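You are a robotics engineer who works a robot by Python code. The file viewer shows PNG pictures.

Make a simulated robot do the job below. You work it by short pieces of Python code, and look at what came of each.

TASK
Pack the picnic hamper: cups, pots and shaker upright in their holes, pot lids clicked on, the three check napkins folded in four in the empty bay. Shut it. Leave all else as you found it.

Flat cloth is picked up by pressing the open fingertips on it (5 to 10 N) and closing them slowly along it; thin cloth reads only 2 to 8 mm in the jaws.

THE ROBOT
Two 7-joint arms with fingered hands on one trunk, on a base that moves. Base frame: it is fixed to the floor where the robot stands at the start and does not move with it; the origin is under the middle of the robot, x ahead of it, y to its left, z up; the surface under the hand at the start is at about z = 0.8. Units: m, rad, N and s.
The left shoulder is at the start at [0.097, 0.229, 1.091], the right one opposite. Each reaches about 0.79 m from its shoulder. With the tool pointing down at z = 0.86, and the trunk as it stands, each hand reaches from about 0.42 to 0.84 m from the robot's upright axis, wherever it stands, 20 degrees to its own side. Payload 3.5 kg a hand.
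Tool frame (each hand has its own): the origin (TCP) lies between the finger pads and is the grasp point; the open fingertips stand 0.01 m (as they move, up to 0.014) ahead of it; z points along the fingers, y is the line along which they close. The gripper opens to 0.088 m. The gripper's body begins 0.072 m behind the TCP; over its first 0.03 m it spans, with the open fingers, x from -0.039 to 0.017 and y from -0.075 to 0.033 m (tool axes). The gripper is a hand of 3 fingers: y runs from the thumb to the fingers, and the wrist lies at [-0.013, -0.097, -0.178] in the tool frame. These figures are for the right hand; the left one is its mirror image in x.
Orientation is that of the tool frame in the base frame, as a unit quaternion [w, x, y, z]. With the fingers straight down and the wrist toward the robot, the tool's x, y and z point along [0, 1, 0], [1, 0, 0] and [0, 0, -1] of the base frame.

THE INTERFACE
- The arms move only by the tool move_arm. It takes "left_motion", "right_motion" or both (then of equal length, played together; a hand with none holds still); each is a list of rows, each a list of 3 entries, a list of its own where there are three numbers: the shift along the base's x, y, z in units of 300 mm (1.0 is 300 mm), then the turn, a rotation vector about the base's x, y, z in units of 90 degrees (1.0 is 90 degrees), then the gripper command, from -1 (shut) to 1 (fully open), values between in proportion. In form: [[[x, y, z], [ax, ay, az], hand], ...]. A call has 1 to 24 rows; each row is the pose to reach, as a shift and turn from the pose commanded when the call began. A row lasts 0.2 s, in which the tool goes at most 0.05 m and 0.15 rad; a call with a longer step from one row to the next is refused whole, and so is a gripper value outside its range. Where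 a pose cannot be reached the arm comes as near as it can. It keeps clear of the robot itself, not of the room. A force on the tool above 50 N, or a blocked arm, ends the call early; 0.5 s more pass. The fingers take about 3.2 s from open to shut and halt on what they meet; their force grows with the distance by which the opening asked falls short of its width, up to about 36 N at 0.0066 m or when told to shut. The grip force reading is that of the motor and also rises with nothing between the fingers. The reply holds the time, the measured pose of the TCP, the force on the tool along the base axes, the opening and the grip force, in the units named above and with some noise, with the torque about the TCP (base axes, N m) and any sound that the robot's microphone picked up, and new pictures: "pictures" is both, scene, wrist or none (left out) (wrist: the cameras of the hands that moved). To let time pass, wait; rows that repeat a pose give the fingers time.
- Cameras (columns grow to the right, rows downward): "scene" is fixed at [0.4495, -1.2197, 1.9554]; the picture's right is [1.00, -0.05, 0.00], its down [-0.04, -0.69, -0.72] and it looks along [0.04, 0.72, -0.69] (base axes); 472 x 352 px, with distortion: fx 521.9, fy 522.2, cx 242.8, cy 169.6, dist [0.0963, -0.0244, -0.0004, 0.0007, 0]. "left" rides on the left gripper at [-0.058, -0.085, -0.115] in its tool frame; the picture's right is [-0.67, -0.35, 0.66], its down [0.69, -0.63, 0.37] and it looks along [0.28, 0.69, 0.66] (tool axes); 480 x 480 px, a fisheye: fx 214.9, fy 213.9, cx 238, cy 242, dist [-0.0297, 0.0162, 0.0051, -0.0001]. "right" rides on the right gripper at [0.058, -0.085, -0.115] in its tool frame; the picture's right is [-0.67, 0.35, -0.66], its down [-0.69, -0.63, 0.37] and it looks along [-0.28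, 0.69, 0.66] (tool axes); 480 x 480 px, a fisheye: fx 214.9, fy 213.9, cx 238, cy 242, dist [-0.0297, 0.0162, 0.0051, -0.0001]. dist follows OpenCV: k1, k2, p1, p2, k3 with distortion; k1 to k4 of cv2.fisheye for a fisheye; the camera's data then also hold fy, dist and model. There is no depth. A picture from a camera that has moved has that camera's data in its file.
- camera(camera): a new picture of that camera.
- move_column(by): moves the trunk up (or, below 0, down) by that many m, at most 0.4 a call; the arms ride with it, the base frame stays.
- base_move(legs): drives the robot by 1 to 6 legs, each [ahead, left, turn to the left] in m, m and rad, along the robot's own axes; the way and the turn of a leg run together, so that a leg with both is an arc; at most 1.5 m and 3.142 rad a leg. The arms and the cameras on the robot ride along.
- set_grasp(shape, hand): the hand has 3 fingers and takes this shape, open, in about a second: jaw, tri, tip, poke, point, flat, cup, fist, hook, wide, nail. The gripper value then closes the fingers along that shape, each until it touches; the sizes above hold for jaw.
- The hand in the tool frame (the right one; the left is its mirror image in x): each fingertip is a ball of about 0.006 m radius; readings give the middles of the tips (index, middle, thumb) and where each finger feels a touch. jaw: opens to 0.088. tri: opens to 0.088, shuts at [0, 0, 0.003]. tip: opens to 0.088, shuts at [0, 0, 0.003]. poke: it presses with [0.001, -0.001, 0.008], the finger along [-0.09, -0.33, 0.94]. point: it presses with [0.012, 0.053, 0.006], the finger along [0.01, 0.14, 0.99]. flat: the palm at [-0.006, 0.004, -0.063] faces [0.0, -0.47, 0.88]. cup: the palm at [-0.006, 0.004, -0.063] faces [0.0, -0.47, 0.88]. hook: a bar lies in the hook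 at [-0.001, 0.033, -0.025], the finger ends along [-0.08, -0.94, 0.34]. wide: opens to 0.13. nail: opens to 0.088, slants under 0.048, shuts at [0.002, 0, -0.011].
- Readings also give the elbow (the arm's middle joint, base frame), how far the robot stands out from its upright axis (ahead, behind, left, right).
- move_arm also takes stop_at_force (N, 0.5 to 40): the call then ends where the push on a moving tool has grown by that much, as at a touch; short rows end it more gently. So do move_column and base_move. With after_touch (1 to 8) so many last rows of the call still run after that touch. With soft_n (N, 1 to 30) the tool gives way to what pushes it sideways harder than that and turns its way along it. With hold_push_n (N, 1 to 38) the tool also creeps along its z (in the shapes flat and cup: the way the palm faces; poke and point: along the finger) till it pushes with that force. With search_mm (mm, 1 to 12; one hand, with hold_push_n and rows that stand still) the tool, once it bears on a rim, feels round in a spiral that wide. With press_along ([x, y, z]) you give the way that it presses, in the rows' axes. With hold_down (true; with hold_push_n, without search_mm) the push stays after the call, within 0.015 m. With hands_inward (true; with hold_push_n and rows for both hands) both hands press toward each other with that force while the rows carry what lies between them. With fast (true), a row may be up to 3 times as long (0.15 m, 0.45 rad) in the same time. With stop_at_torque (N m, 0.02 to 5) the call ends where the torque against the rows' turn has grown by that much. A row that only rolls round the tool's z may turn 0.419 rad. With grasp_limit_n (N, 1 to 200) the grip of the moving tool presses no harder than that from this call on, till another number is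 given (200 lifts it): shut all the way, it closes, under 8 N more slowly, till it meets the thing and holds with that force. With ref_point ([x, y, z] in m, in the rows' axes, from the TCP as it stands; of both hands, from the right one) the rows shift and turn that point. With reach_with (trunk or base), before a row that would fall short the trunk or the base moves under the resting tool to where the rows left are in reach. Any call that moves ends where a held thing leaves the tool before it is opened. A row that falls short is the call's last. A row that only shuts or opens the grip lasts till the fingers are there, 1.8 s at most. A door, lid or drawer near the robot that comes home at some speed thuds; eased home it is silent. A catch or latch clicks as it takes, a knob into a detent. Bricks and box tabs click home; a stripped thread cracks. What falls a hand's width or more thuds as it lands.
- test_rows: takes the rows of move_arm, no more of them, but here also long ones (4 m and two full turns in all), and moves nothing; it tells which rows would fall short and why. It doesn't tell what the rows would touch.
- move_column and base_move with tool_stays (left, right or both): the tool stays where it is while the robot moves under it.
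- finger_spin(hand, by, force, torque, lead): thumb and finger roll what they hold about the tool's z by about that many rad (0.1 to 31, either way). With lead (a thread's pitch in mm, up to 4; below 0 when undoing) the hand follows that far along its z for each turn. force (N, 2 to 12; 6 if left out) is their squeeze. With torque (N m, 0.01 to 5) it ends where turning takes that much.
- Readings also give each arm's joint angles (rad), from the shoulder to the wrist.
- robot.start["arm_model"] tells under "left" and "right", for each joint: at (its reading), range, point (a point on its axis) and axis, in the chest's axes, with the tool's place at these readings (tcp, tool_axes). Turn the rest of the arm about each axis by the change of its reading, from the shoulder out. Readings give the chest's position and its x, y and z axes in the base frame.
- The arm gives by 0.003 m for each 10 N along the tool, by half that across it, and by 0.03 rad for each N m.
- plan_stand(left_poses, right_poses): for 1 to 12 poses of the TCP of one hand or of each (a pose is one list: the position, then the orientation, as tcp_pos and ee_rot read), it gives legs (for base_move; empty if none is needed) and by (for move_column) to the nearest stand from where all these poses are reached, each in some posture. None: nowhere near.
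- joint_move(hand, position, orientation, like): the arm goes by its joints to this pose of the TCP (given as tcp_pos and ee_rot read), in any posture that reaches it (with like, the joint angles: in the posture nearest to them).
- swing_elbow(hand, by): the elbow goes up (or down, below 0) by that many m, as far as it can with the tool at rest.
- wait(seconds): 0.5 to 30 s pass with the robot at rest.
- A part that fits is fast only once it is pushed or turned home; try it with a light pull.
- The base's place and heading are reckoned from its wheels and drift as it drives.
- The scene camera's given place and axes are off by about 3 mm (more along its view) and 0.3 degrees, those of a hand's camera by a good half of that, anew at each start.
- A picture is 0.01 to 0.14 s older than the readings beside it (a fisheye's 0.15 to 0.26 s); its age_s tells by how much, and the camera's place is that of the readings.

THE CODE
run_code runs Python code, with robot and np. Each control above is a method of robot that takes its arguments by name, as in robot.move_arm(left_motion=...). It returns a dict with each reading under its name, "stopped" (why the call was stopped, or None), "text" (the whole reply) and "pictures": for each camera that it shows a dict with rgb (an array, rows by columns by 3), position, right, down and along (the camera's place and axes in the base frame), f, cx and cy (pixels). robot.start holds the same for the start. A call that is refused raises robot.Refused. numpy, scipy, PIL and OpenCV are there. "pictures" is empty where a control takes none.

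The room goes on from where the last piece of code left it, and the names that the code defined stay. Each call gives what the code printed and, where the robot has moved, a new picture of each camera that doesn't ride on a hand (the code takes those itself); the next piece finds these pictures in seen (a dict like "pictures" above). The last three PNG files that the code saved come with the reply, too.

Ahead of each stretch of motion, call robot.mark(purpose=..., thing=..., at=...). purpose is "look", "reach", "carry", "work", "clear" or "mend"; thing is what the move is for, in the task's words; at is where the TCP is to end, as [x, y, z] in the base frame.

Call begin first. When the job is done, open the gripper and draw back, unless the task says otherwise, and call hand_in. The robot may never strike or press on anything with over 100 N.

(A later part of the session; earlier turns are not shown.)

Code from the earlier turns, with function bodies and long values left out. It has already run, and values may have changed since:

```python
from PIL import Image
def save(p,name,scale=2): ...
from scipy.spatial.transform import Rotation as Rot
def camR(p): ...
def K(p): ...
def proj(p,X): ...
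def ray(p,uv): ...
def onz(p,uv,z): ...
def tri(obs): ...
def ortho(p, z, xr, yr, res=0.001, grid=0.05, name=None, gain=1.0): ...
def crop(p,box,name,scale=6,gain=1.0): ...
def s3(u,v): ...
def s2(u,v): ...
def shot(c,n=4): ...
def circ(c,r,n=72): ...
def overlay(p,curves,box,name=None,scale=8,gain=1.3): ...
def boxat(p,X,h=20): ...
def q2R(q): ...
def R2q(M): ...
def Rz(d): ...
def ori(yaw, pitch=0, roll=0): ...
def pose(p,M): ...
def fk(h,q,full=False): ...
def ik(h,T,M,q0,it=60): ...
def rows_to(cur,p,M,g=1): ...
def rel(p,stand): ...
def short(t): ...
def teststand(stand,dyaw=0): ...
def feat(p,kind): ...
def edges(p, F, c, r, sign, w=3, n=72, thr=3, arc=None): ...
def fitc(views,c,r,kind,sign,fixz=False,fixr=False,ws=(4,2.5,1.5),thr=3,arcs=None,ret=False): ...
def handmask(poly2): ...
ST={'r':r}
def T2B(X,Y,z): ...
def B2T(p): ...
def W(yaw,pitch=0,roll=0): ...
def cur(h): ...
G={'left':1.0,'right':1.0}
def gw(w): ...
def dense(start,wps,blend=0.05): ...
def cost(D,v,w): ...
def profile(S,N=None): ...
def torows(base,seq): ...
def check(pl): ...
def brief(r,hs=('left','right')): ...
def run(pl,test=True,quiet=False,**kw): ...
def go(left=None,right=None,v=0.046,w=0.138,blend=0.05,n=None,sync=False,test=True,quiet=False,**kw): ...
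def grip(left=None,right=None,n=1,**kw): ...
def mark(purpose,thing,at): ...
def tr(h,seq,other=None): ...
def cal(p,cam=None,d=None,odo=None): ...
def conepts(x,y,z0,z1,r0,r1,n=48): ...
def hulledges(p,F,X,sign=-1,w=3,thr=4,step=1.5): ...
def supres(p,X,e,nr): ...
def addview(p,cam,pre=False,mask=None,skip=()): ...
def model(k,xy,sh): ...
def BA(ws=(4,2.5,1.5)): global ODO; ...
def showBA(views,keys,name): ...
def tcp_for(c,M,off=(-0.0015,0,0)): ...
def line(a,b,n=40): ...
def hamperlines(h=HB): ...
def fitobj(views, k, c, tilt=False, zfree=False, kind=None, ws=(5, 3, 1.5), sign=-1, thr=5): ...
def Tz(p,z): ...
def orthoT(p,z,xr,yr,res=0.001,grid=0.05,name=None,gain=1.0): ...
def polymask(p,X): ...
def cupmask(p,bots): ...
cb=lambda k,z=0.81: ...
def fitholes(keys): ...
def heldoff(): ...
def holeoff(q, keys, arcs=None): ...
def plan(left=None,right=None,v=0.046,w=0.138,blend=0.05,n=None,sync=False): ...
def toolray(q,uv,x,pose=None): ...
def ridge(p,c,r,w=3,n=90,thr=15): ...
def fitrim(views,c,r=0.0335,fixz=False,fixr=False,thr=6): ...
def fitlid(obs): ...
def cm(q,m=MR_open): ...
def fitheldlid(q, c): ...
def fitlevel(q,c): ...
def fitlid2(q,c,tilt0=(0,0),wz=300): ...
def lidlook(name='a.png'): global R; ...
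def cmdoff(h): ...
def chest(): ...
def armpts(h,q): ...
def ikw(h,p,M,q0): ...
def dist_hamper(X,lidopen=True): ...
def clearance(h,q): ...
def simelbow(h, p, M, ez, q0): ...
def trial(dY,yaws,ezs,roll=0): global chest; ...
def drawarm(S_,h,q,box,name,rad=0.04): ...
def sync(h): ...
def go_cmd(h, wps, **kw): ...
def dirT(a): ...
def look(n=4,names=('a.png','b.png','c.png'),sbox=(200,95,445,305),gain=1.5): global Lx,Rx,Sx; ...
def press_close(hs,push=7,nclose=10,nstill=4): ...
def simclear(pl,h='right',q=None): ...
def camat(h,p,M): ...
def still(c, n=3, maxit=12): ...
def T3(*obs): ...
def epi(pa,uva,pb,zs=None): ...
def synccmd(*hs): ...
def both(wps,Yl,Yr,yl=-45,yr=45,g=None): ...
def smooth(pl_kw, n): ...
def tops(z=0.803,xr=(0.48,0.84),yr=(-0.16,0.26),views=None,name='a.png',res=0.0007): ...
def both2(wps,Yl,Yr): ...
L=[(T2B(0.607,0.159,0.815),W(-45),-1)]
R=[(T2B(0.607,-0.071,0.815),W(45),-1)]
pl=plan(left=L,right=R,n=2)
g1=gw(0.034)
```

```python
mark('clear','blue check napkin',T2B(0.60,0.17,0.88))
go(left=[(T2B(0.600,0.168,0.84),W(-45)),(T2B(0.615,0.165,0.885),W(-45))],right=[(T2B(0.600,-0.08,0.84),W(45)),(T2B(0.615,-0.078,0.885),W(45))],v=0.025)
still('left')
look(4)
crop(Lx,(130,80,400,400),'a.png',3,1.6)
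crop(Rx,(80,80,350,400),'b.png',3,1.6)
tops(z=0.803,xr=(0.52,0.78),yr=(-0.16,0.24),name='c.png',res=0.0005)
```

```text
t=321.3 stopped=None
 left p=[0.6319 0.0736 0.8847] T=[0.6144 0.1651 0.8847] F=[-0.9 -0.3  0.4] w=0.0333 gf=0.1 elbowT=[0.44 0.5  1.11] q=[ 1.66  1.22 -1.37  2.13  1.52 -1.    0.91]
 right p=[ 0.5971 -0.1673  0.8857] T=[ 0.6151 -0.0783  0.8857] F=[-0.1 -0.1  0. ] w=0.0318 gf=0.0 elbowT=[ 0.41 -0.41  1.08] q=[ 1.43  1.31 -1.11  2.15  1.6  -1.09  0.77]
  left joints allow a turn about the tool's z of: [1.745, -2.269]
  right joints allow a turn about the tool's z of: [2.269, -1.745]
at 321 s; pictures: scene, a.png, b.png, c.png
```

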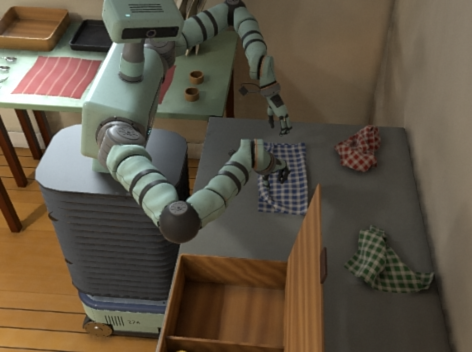

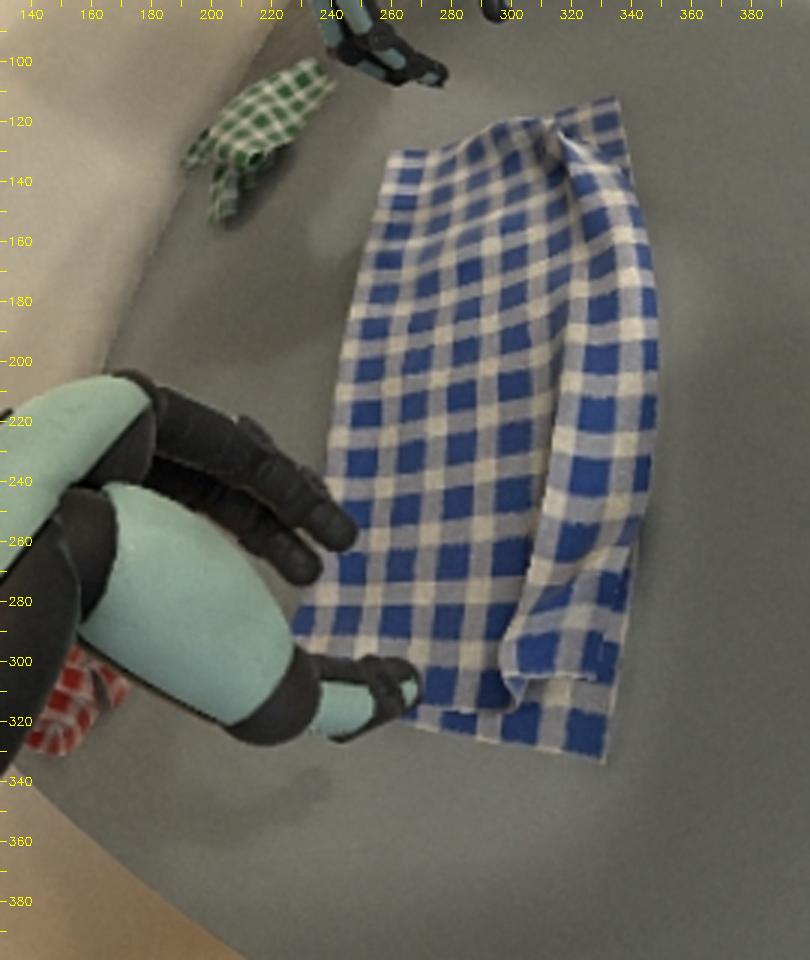

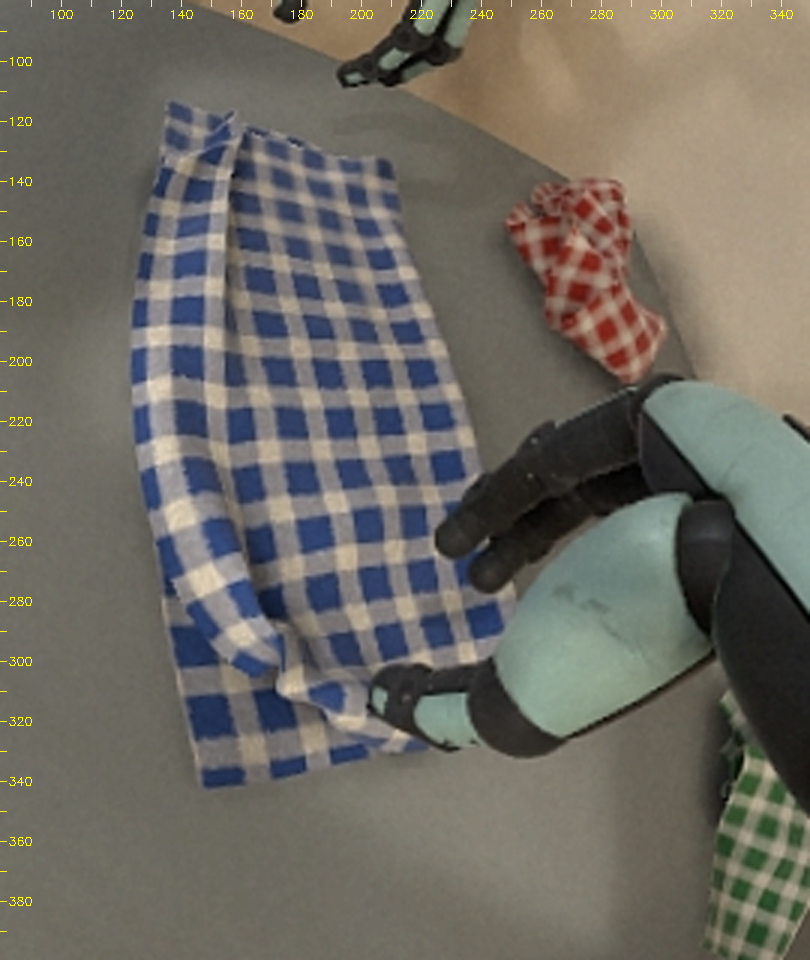

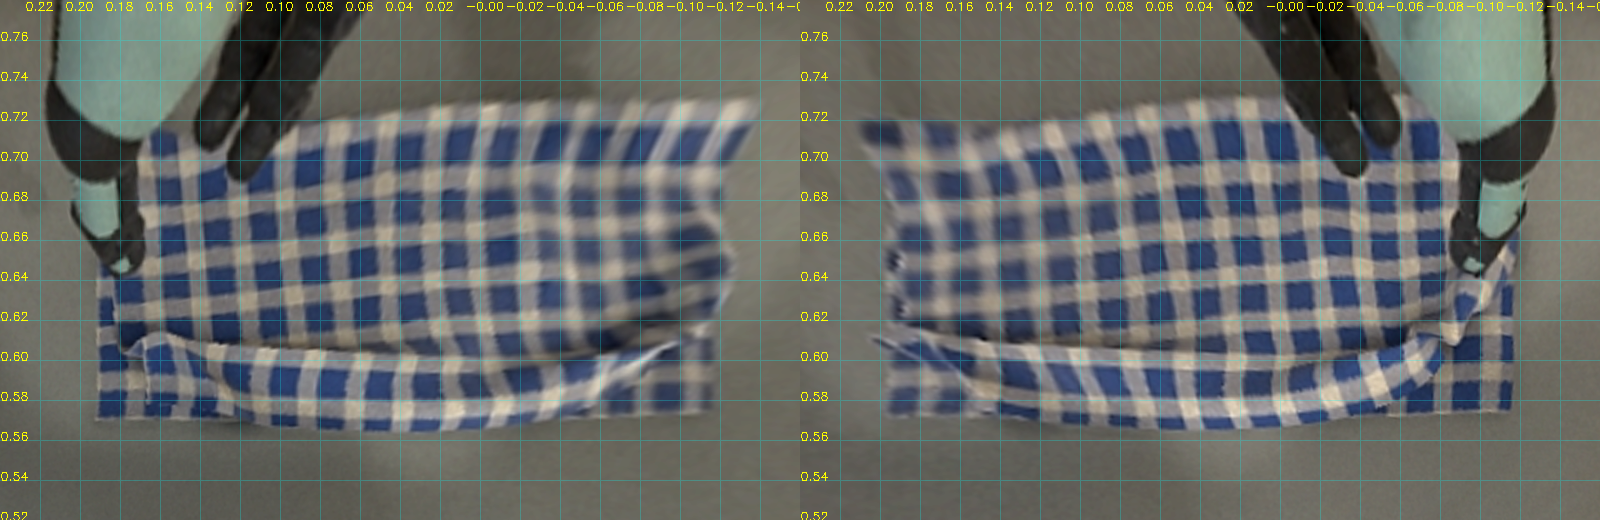

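```python
Rx=cal(shot('right',10),'right'); Lx=cal(shot('left',10),'left'); Sx=cal(shot('scene',12),'scene')
crop(Rx,(125,250,235,350),'a.png',9,1.7)
a=crop(Lx,(280,100,360,180),None,8,1.7); b=crop(Lx,(275,260,355,340),None,8,1.7)
Image.fromarray(np.hstack([a,b])).save('b.png')
crop(Sx,(245,135,320,220),'c.png',11,1.7)
```

```text
at 321 s; pictures: a.png, b.png, c.png
```

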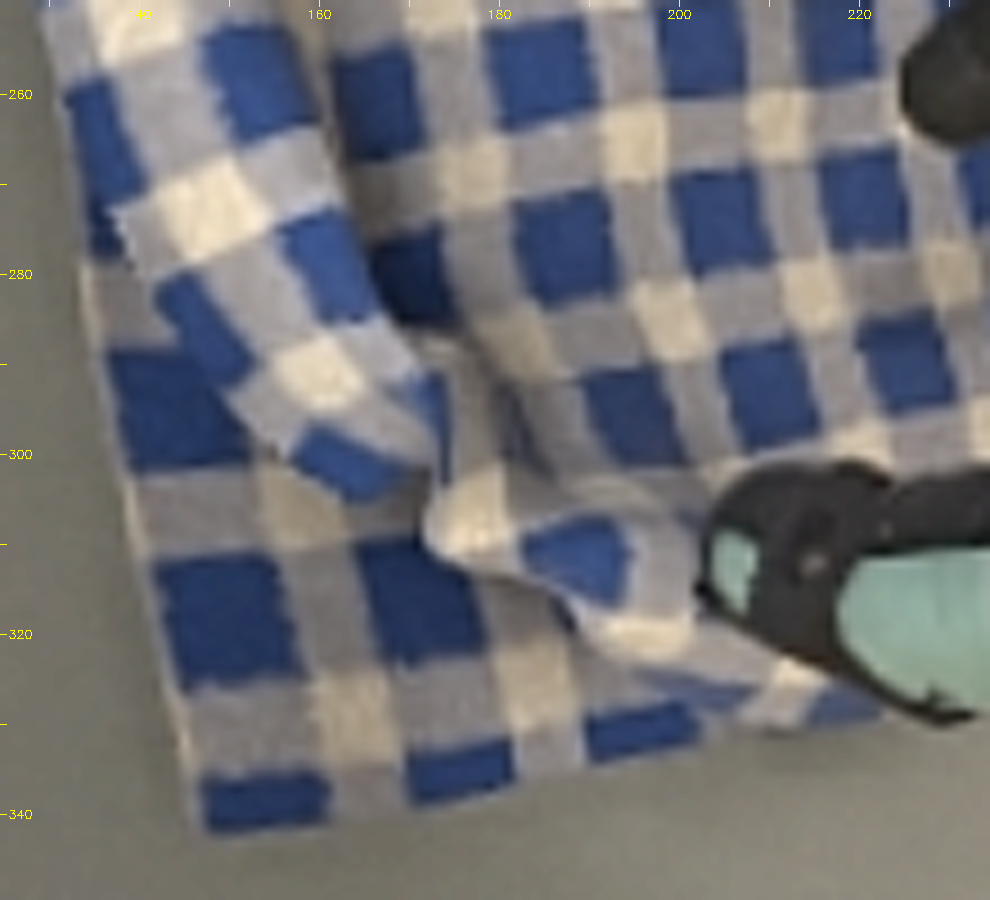

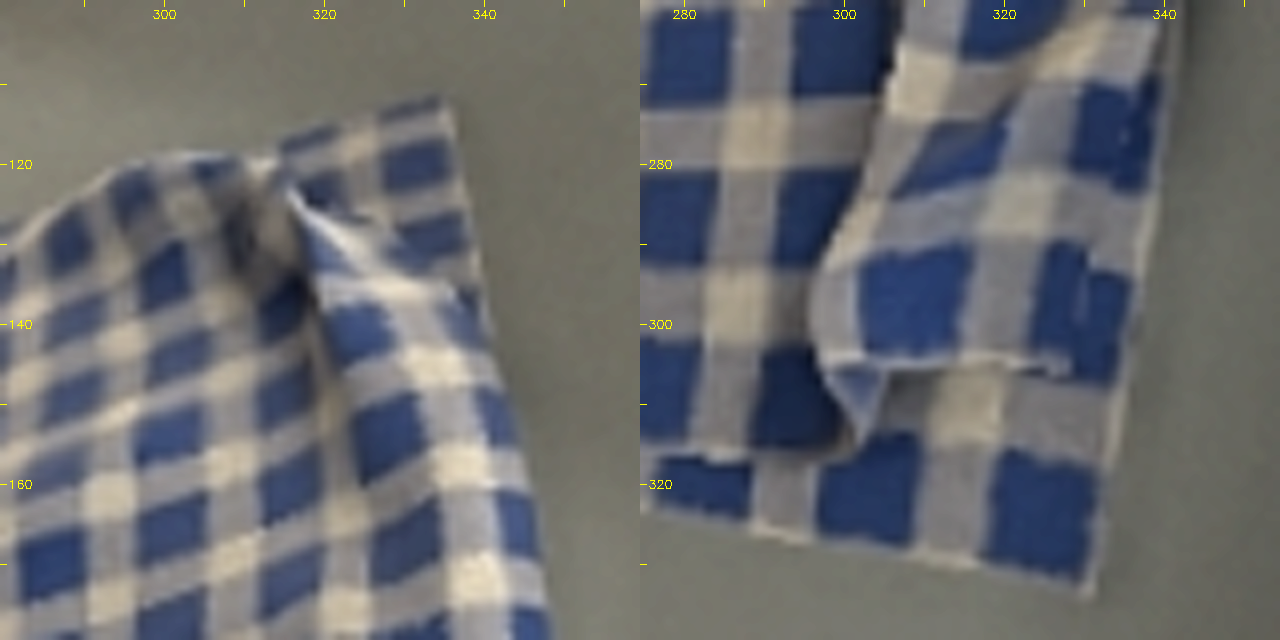

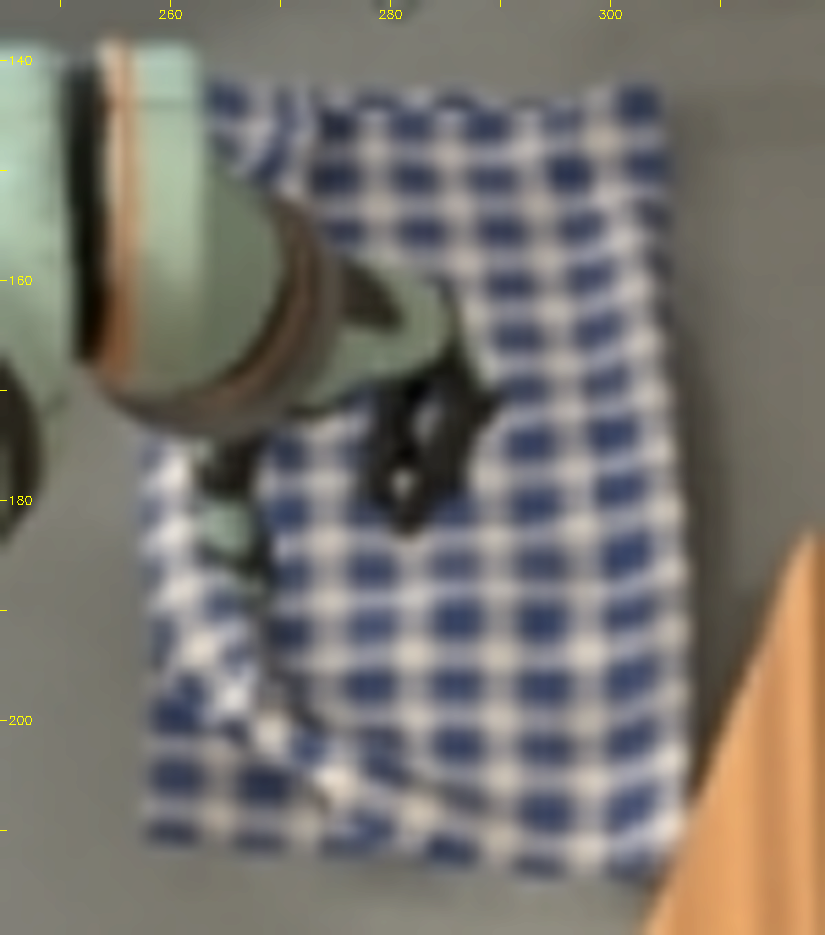

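```python
g2=gw(0.044)
pl=plan(left=[(T2B(0.64,0.245,0.93),W(-45))],right=[(T2B(0.64,0.0,0.875),W(80),g2),(T2B(0.645,0.037,0.845),W(90),g2),(T2B(0.645,0.037,0.82),W(90),g2)],sync=False)
print(len(pl['right']),check(pl)); simclear(pl,'right')
```

```text
8 []
at 321 s; pictures: scene
```

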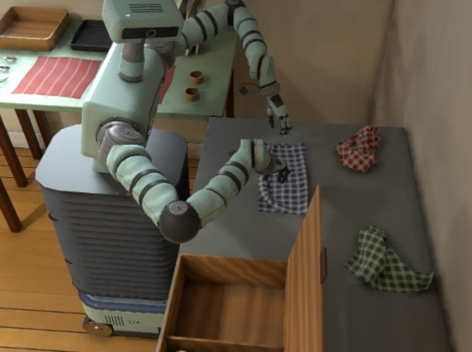

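```python
c=simclear(pl,'right'); print(c)
if c[0][0]>0.02:
    mark('reach','blue check napkin',T2B(0.645,0.037,0.816))
    pl=plan(left=[(T2B(0.64,0.245,0.93),W(-45))],right=[(T2B(0.64,0.0,0.875),W(80),g2),(T2B(0.645,0.037,0.845),W(90),g2),(T2B(0.645,0.037,0.819),W(90),g2)],sync=False)
    run(pl)
    look(4)
    tops(z=0.805,xr=(0.52,0.78),yr=(-0.16,0.24),name='a.png',res=0.0005)
```

```text
((0.063, 'upper'), array([ 1.41,  0.8 , -1.11,  1.58,  2.05, -1.19, -0.29]))
t=323.3 stopped=None
 left p=[0.669  0.1493 0.9304] T=[0.64   0.2454 0.9304] F=[0.  0.7 0.8] w=0.0333 gf=0.0 elbowT=[0.39 0.54 1.13] q=[ 1.69  1.44 -1.32  2.03  1.87 -0.98  0.49]
 right p=[ 0.6434 -0.0566  0.8183] T=[0.6448 0.038  0.8183] F=[-1.   0.1  1. ] w=0.0427 gf=0.0 elbowT=[ 0.49 -0.29  1.  ] q=[ 1.4   0.79 -1.1   1.58  2.04 -1.21 -0.27]
  left joints allow a turn about the tool's z of: [1.396, -2.443]
  right joints allow a turn about the tool's z of: [2.269, -1.571]
at 323 s; pictures: scene, b.png, c.png, a.png
```

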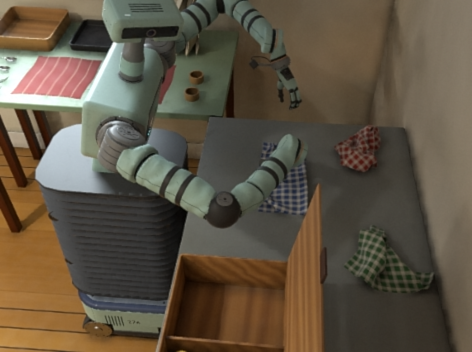

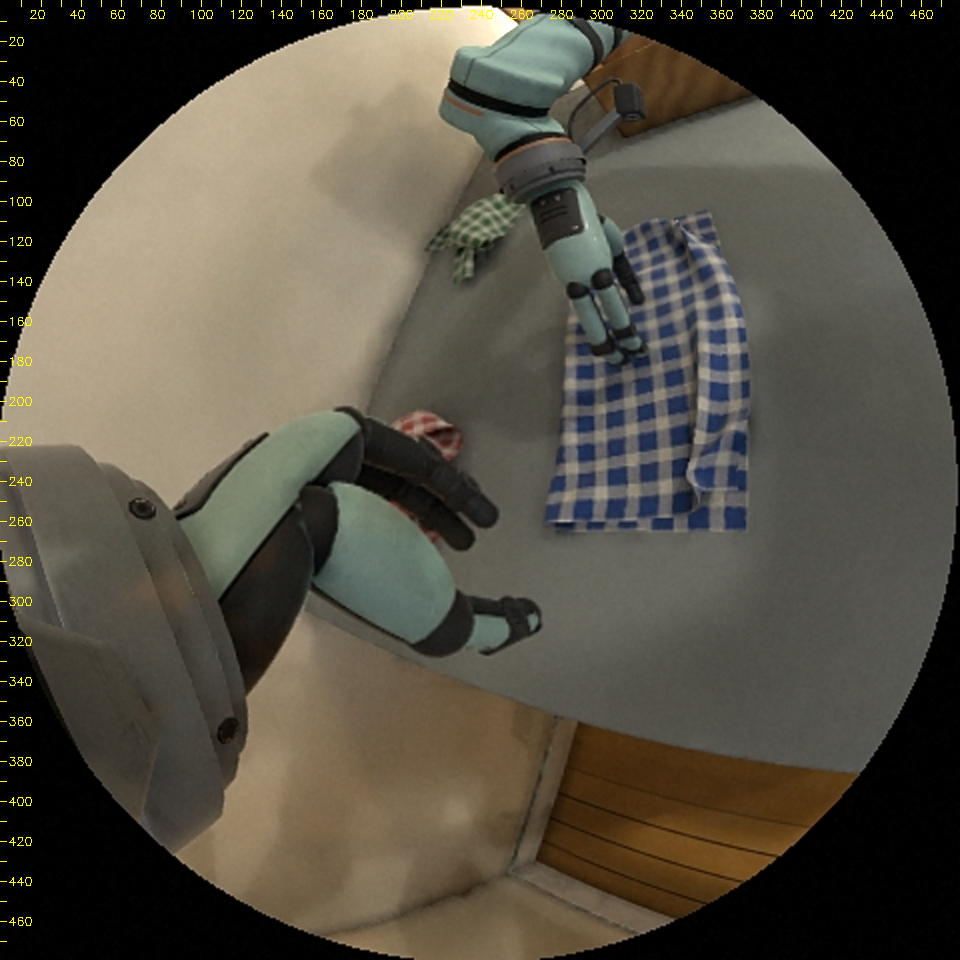

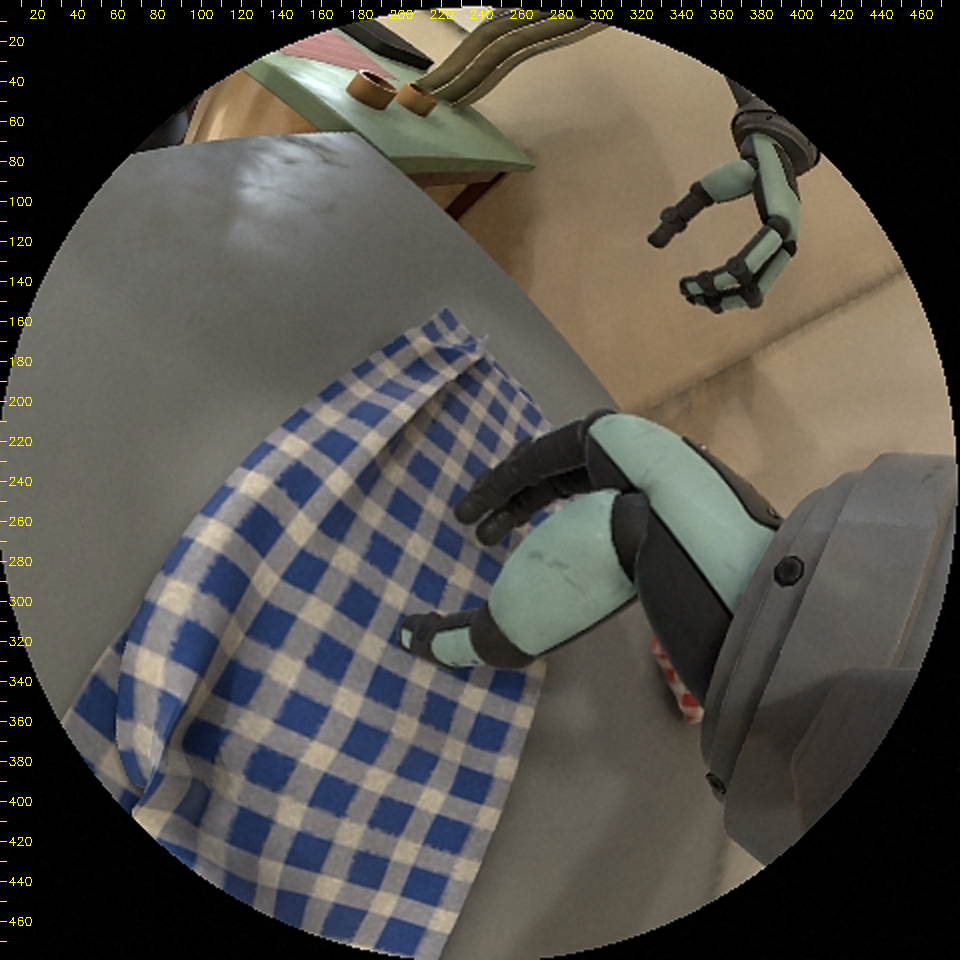

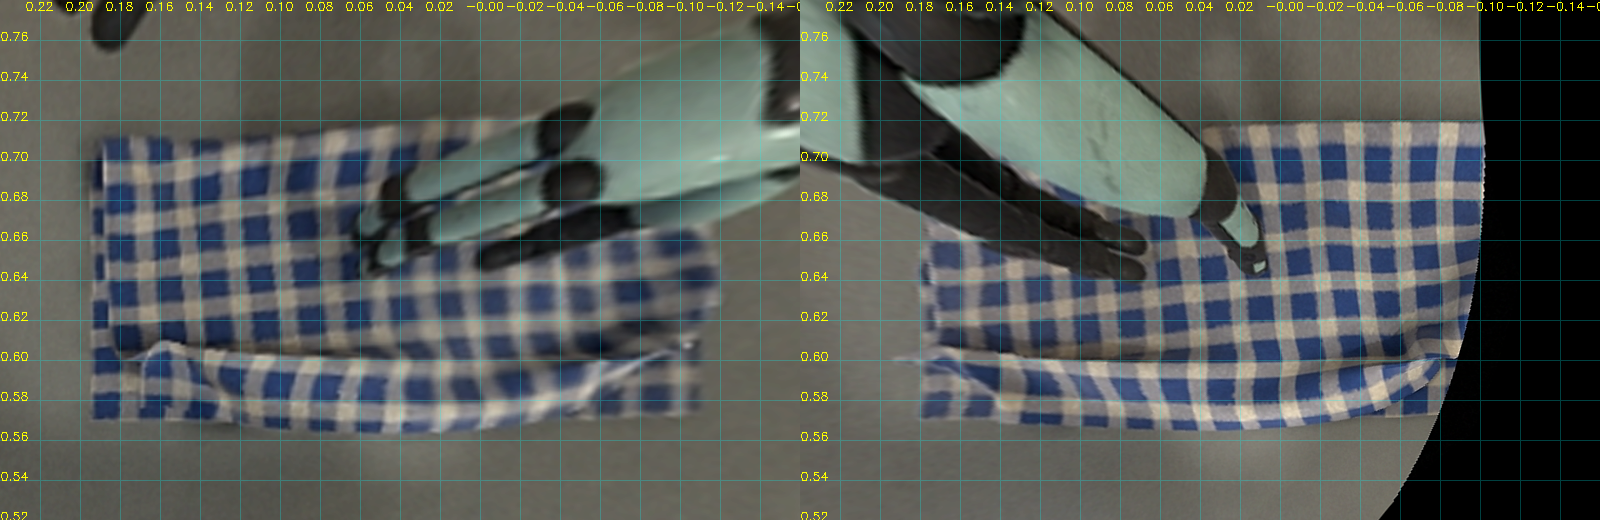

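```python
mark('work','blue check napkin',T2B(0.645,0.037,0.81))
press_close(['right'],push=8,nclose=12,nstill=4)
look(3)
tops(z=0.805,xr=(0.52,0.78),yr=(-0.16,0.24),name='a.png',res=0.0005)
```

```text
t=325.6 stopped=stopped in row 6 (right hand): the held thing left the tool; the commanded pose is now the measured one
 right p=[ 0.6434 -0.0561  0.8106] T=[0.6447 0.0385 0.8106] F=[-1.5 -2.4  7.8] w=0.0353 gf=0.1 elbowT=[ 0.49 -0.29  1.  ] q=[ 1.39  0.78 -1.1   1.58  2.02 -1.19 -0.28]
  left_mean force: [-0.26, 0.56, 1.03]
  right_mean force: [-0.78, -0.23, 1.55]
  right joints allow a turn about the tool's z of: [2.269, -1.571]
  stopped in row 6 (right hand): the held thing left the tool; the commanded pose is now the measured one
at 326 s; pictures: scene, b.png, c.png, a.png
```

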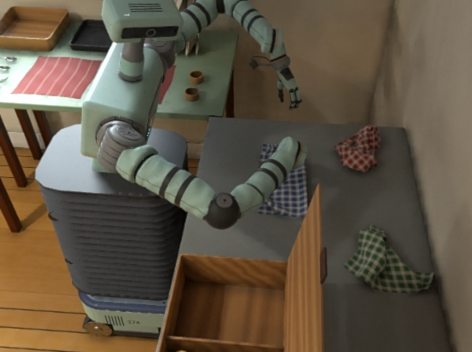

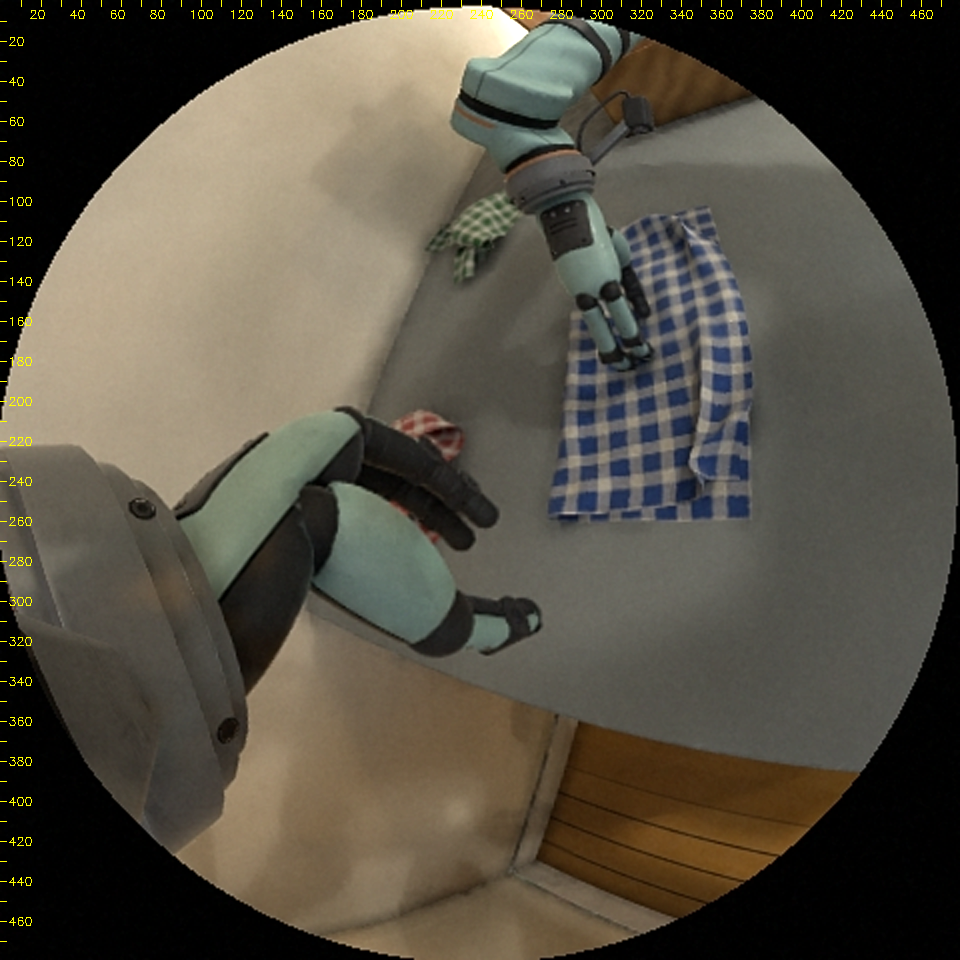

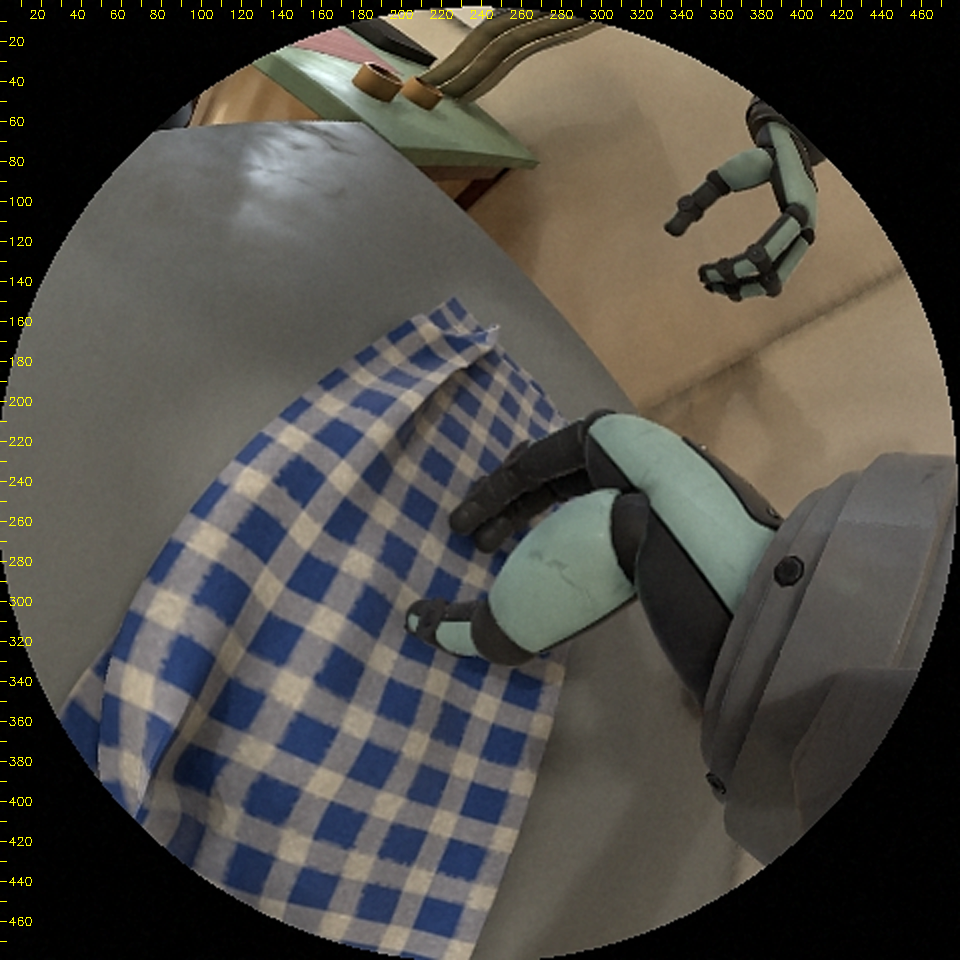

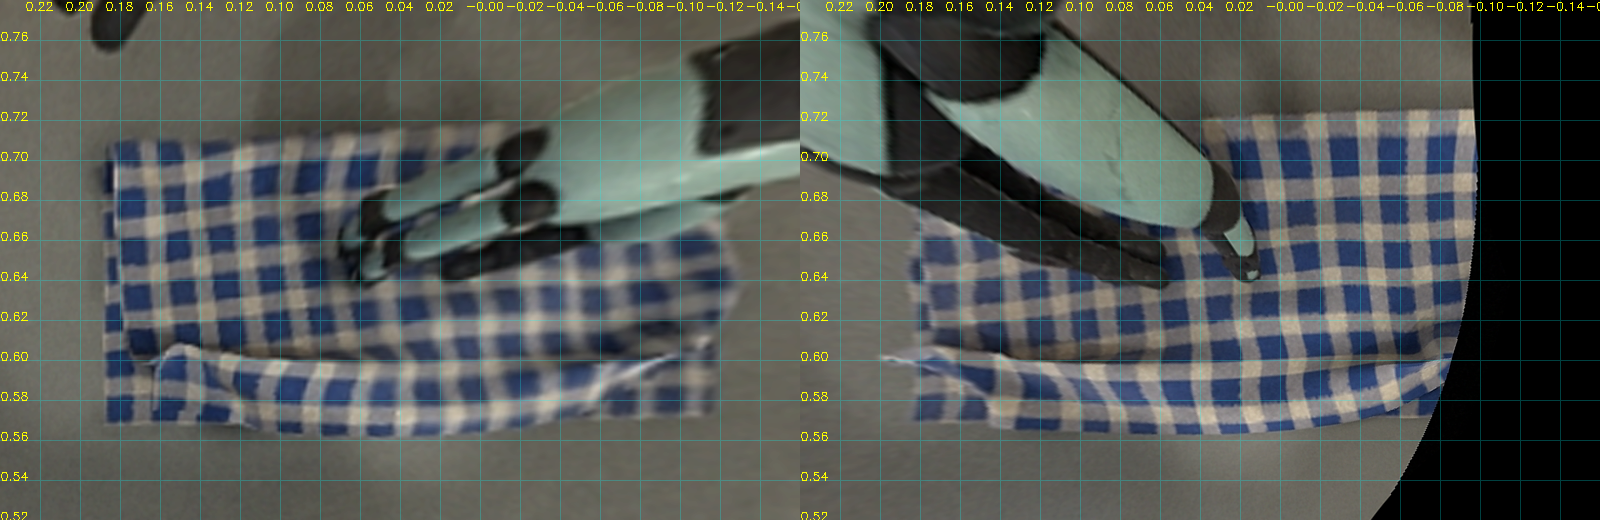

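```python
print(ST['r']['text'])
p,M=cur('right'); ft=np.array(ST['r']['right_fingertips']); print([B2T(p+M@f).round(4) for f in ft])
print(Rot.from_matrix(M@W(90).T).as_rotvec(degrees=True))
crop(Rx,(170,220,290,350),'a.png',7,1.6)
crop(Lx,(280,130,350,200),'b.png',10,1.6)
```

```text
time: 325.6
left_tcp_pos: [0.669, 0.1494, 0.9304]
left_ee_rot: [0.001, 0.95, 0.313, -0.001]
left_wrist_force: [0.5, -0.2, 1.6]
left_mean force: [-0.26, 0.56, 1.03]
left_torque: [0.1, 0.24, 0.18]
left_width: 0.0333
left_grip_force: 0.0
left_shape: jaw
left_fingertips: [[-0.0045, 0.023, 0.0033], [0.0087, 0.0236, 0.0028], [0.0013, -0.0228, 0.0019]]
left_joint angles: [1.686, 1.436, -1.326, 2.026, 1.873, -0.977, 0.487]
left_elbow: [0.464, 0.477, 1.133]
right_tcp_pos: [0.6434, -0.0561, 0.8106]
right_ee_rot: [-0.003, 0.077, 0.997, 0.001]
right_wrist_force: [-1.5, -2.4, 7.8]
right_mean force: [-0.78, -0.23, 1.55]
right_torque: [0.07, -0.07, -0.06]
right_width: 0.0353
right_grip_force: 0.1
right_shape: jaw
right_fingertips: [[0.0048, 0.0244, 0.003], [-0.0082, 0.0236, 0.0027], [0.0001, -0.0243, 0.0016]]
right_joint angles: [1.389, 0.78, -1.1, 1.576, 2.021, -1.194, -0.283]
right_elbow: [0.441, -0.362, 0.998]
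right joints allow a turn about the tool's z of: [2.269, -1.571]
trunk travel left (down, up): [-0.148, 0.306]
robot x, y, heading: [0.1206, 0.043, -0.14]
stands out: [0.6, 0.25, 0.55, 0.42]
chest position: [0.1688, 0.0383, 1.0651]
chest axes: [[0.959, -0.1371, -0.2479], [0.1414, 0.9899, -0.0003], [0.2454, -0.0348, 0.9688]]
stopped in row 6 (right hand): the held thing left the tool; the commanded pose is now the measured one
[array([0.6401, 0.0629, 0.8077]), array([0.6531, 0.062 , 0.8079]), array([0.6444, 0.0142, 0.809 ])]
[ 0.13946545  0.33446903 -0.43256544]
at 326 s; pictures: a.png, b.png
```

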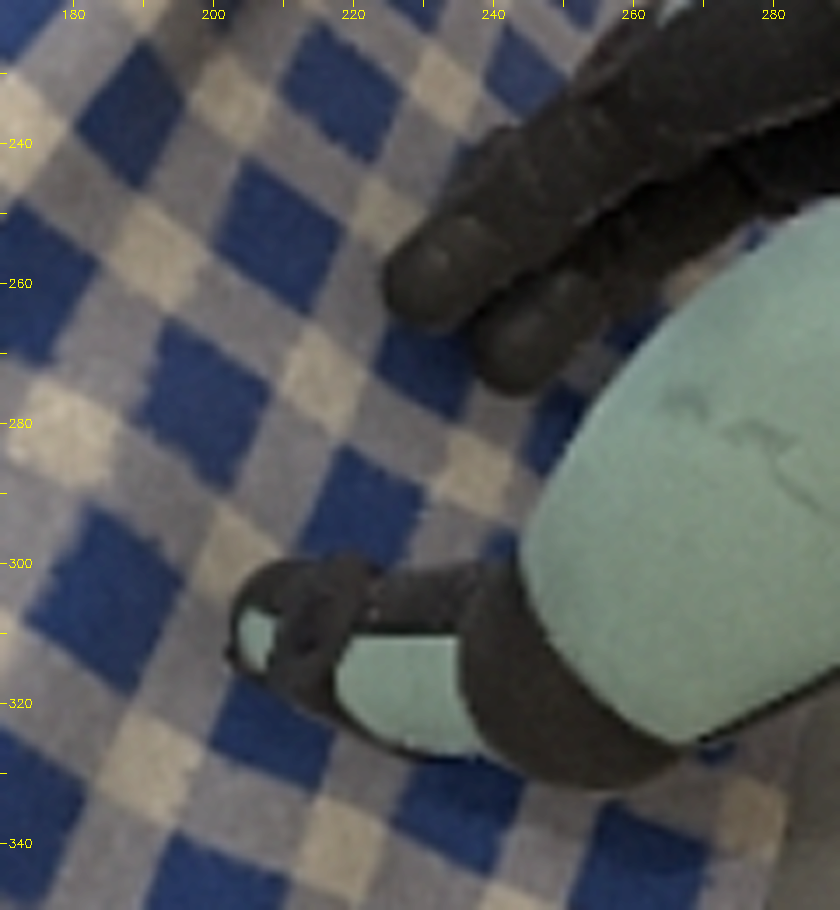

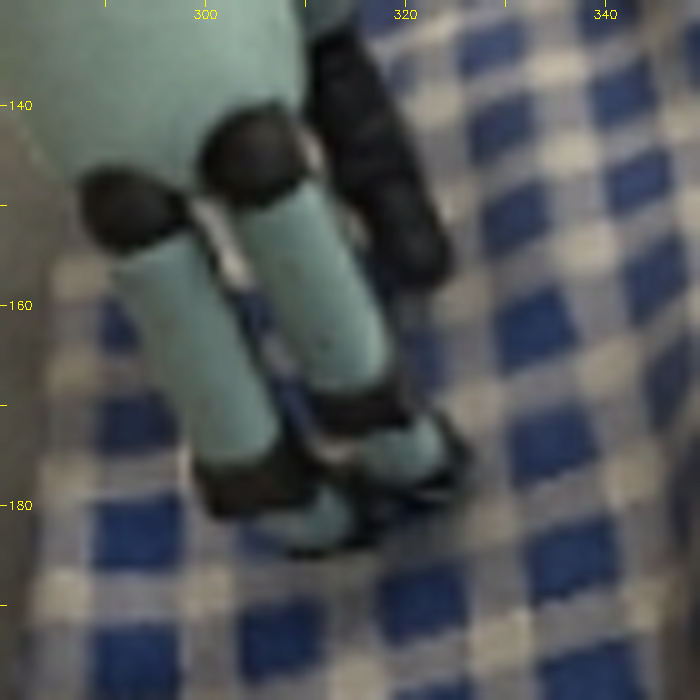

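```python
G['right']=gw(0.0353)
mark('work','blue check napkin',T2B(0.645,0.033,0.81))
go(right=[(T2B(0.645,0.036,0.816),W(90,1),gw(0.04)),(T2B(0.645,0.033,0.815),W(90,2.2),gw(0.044))],n=3,test=False)
r=press_close(['right'],push=8,nclose=12,nstill=3)
print([l for l in r['text'].split('\n') if 'touch' in l or 'fingertips' in l])
look(3)
tops(z=0.805,xr=(0.52,0.78),yr=(-0.16,0.24),name='a.png',res=0.0005)
```

```text
t=326.8 stopped=None
 right p=[ 0.6426 -0.0619  0.8132] T=[0.6447 0.0326 0.8132] F=[-0.3  0.7  0.2] w=0.0448 gf=0.1 elbowT=[ 0.48 -0.3   1.  ] q=[ 1.36  0.8  -1.07  1.6   2.04 -1.18 -0.32]
  right joints allow a turn about the tool's z of: [2.269, -1.571]
t=332.8 stopped=None
 right p=[ 0.643  -0.0612  0.8099] T=[0.645  0.0334 0.8099] F=[1.5 0.  9.3] w=0.0066 gf=35.8 elbowT=[ 0.48 -0.3   0.99] q=[ 1.35  0.8  -1.07  1.58  2.04 -1.18 -0.33]
  left_mean force: [0.15, 0.44, 1.15]
  right_mean force: [0.65, 0.86, 7.65]
  right joints allow a turn about the tool's z of: [2.269, -1.745]
['left_fingertips: [[-0.0045, 0.023, 0.0033], [0.0087, 0.0236, 0.0028], [0.0013, -0.0228, 0.0019]]', 'right_fingertips: [[0.0046, 0.009, 0.0024], [-0.006, 0.0099, 0.0019], [0.0025, -0.0015, -0.0003]]']
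at 333 s; pictures: scene, b.png, c.png, a.png
```

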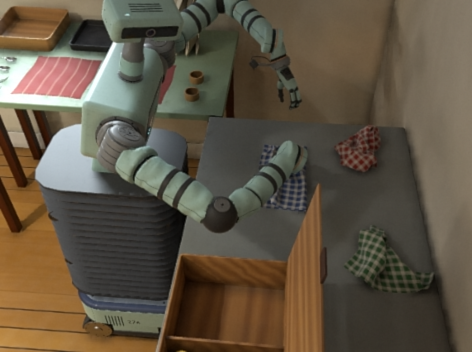

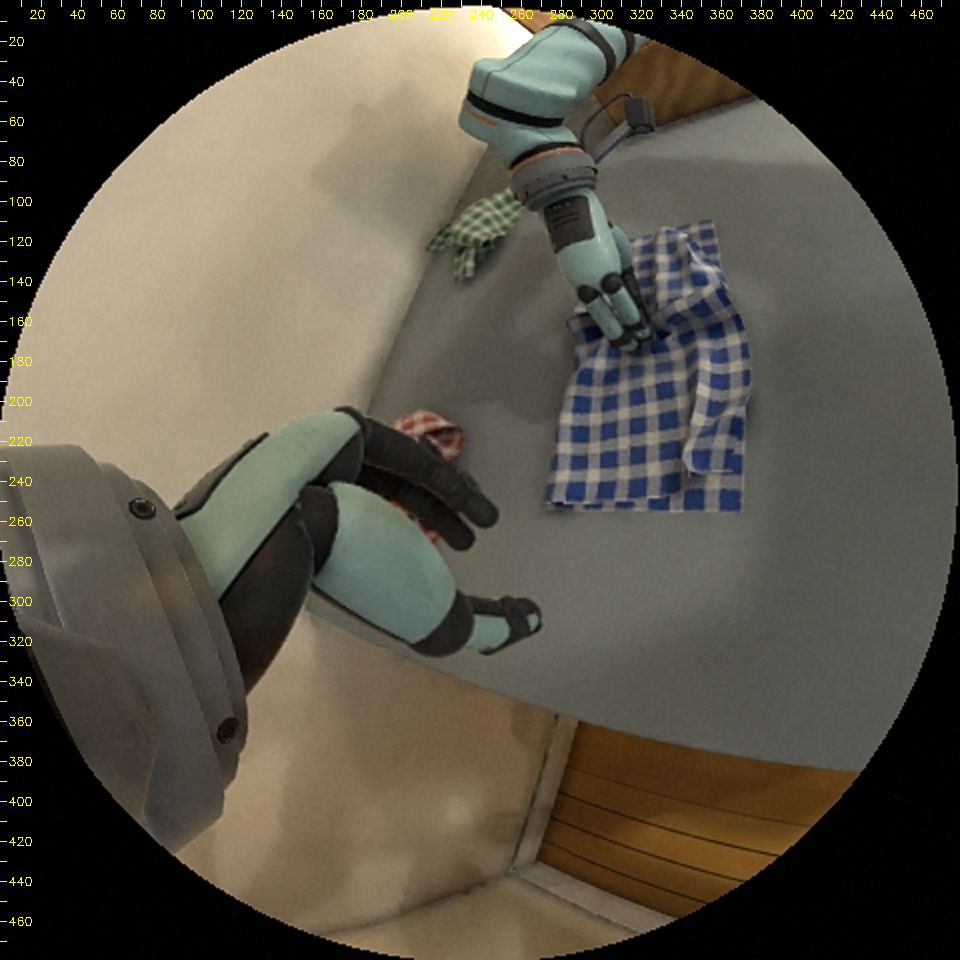

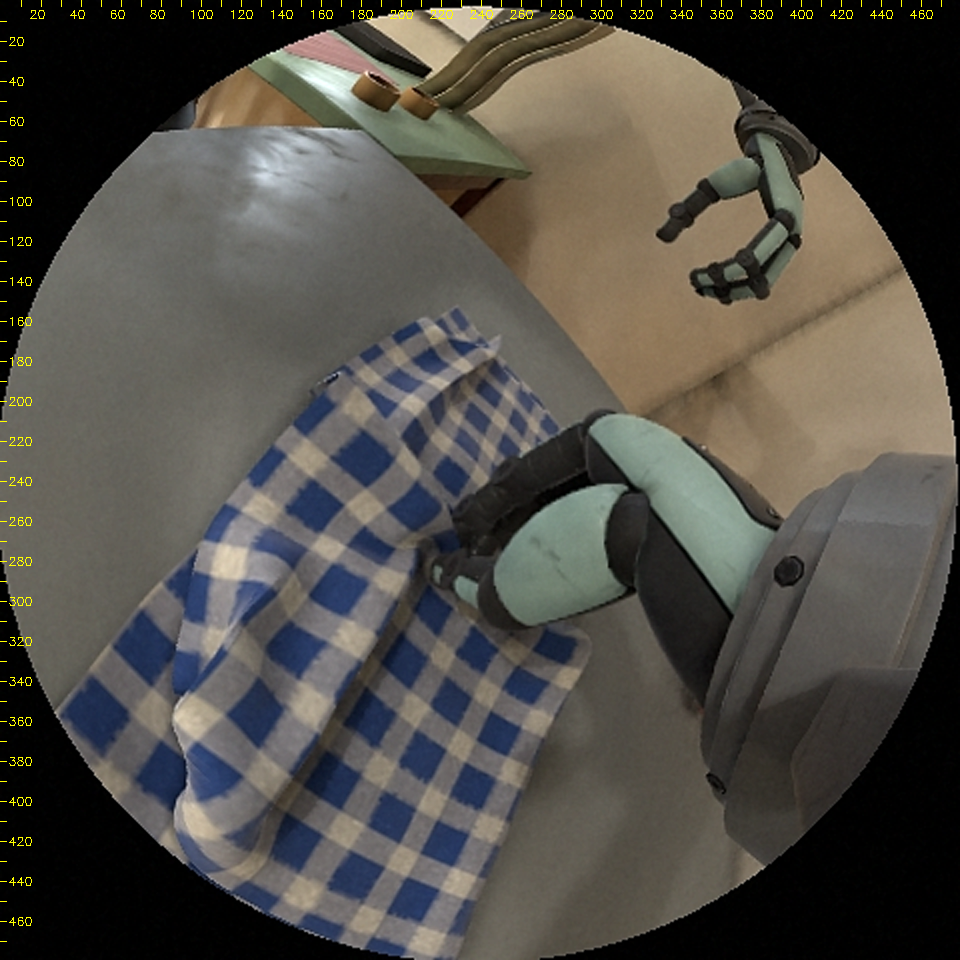

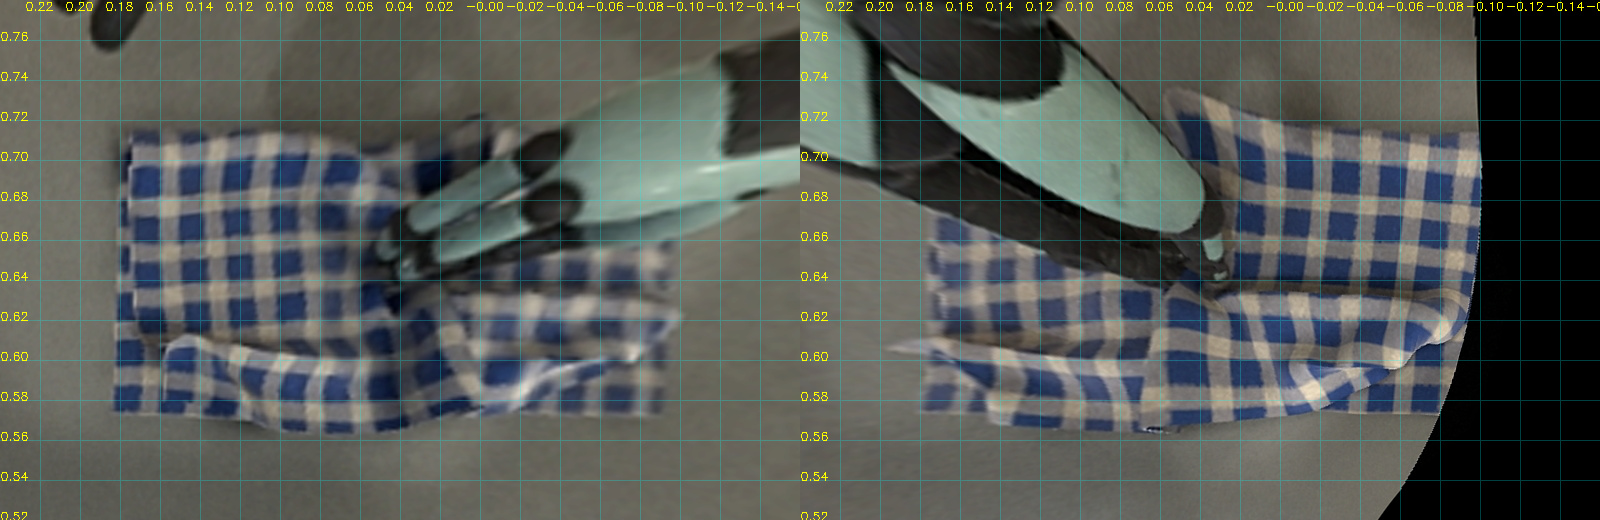

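```python
mark('carry','blue check napkin',T2B(0.635,0.03,1.0))
synccmd('right')
pl=smooth(dict(right=[(T2B(0.645,0.036,0.90),W(90,1))]),7)
run(pl)
look(3)
```

```text
t=335.4 stopped=None
 right p=[ 0.6433 -0.0585  0.9001] T=[0.6449 0.0361 0.9001] F=[-1.   0.  -0.5] w=0.0059 gf=36.3 elbowT=[ 0.49 -0.3   1.05] q=[ 1.53  0.86 -1.04  1.63  2.18 -1.32 -0.18]
  right joints allow a turn about the tool's z of: [2.967, -1.047]
at 336 s; pictures: scene, a.png, b.png, c.png
```

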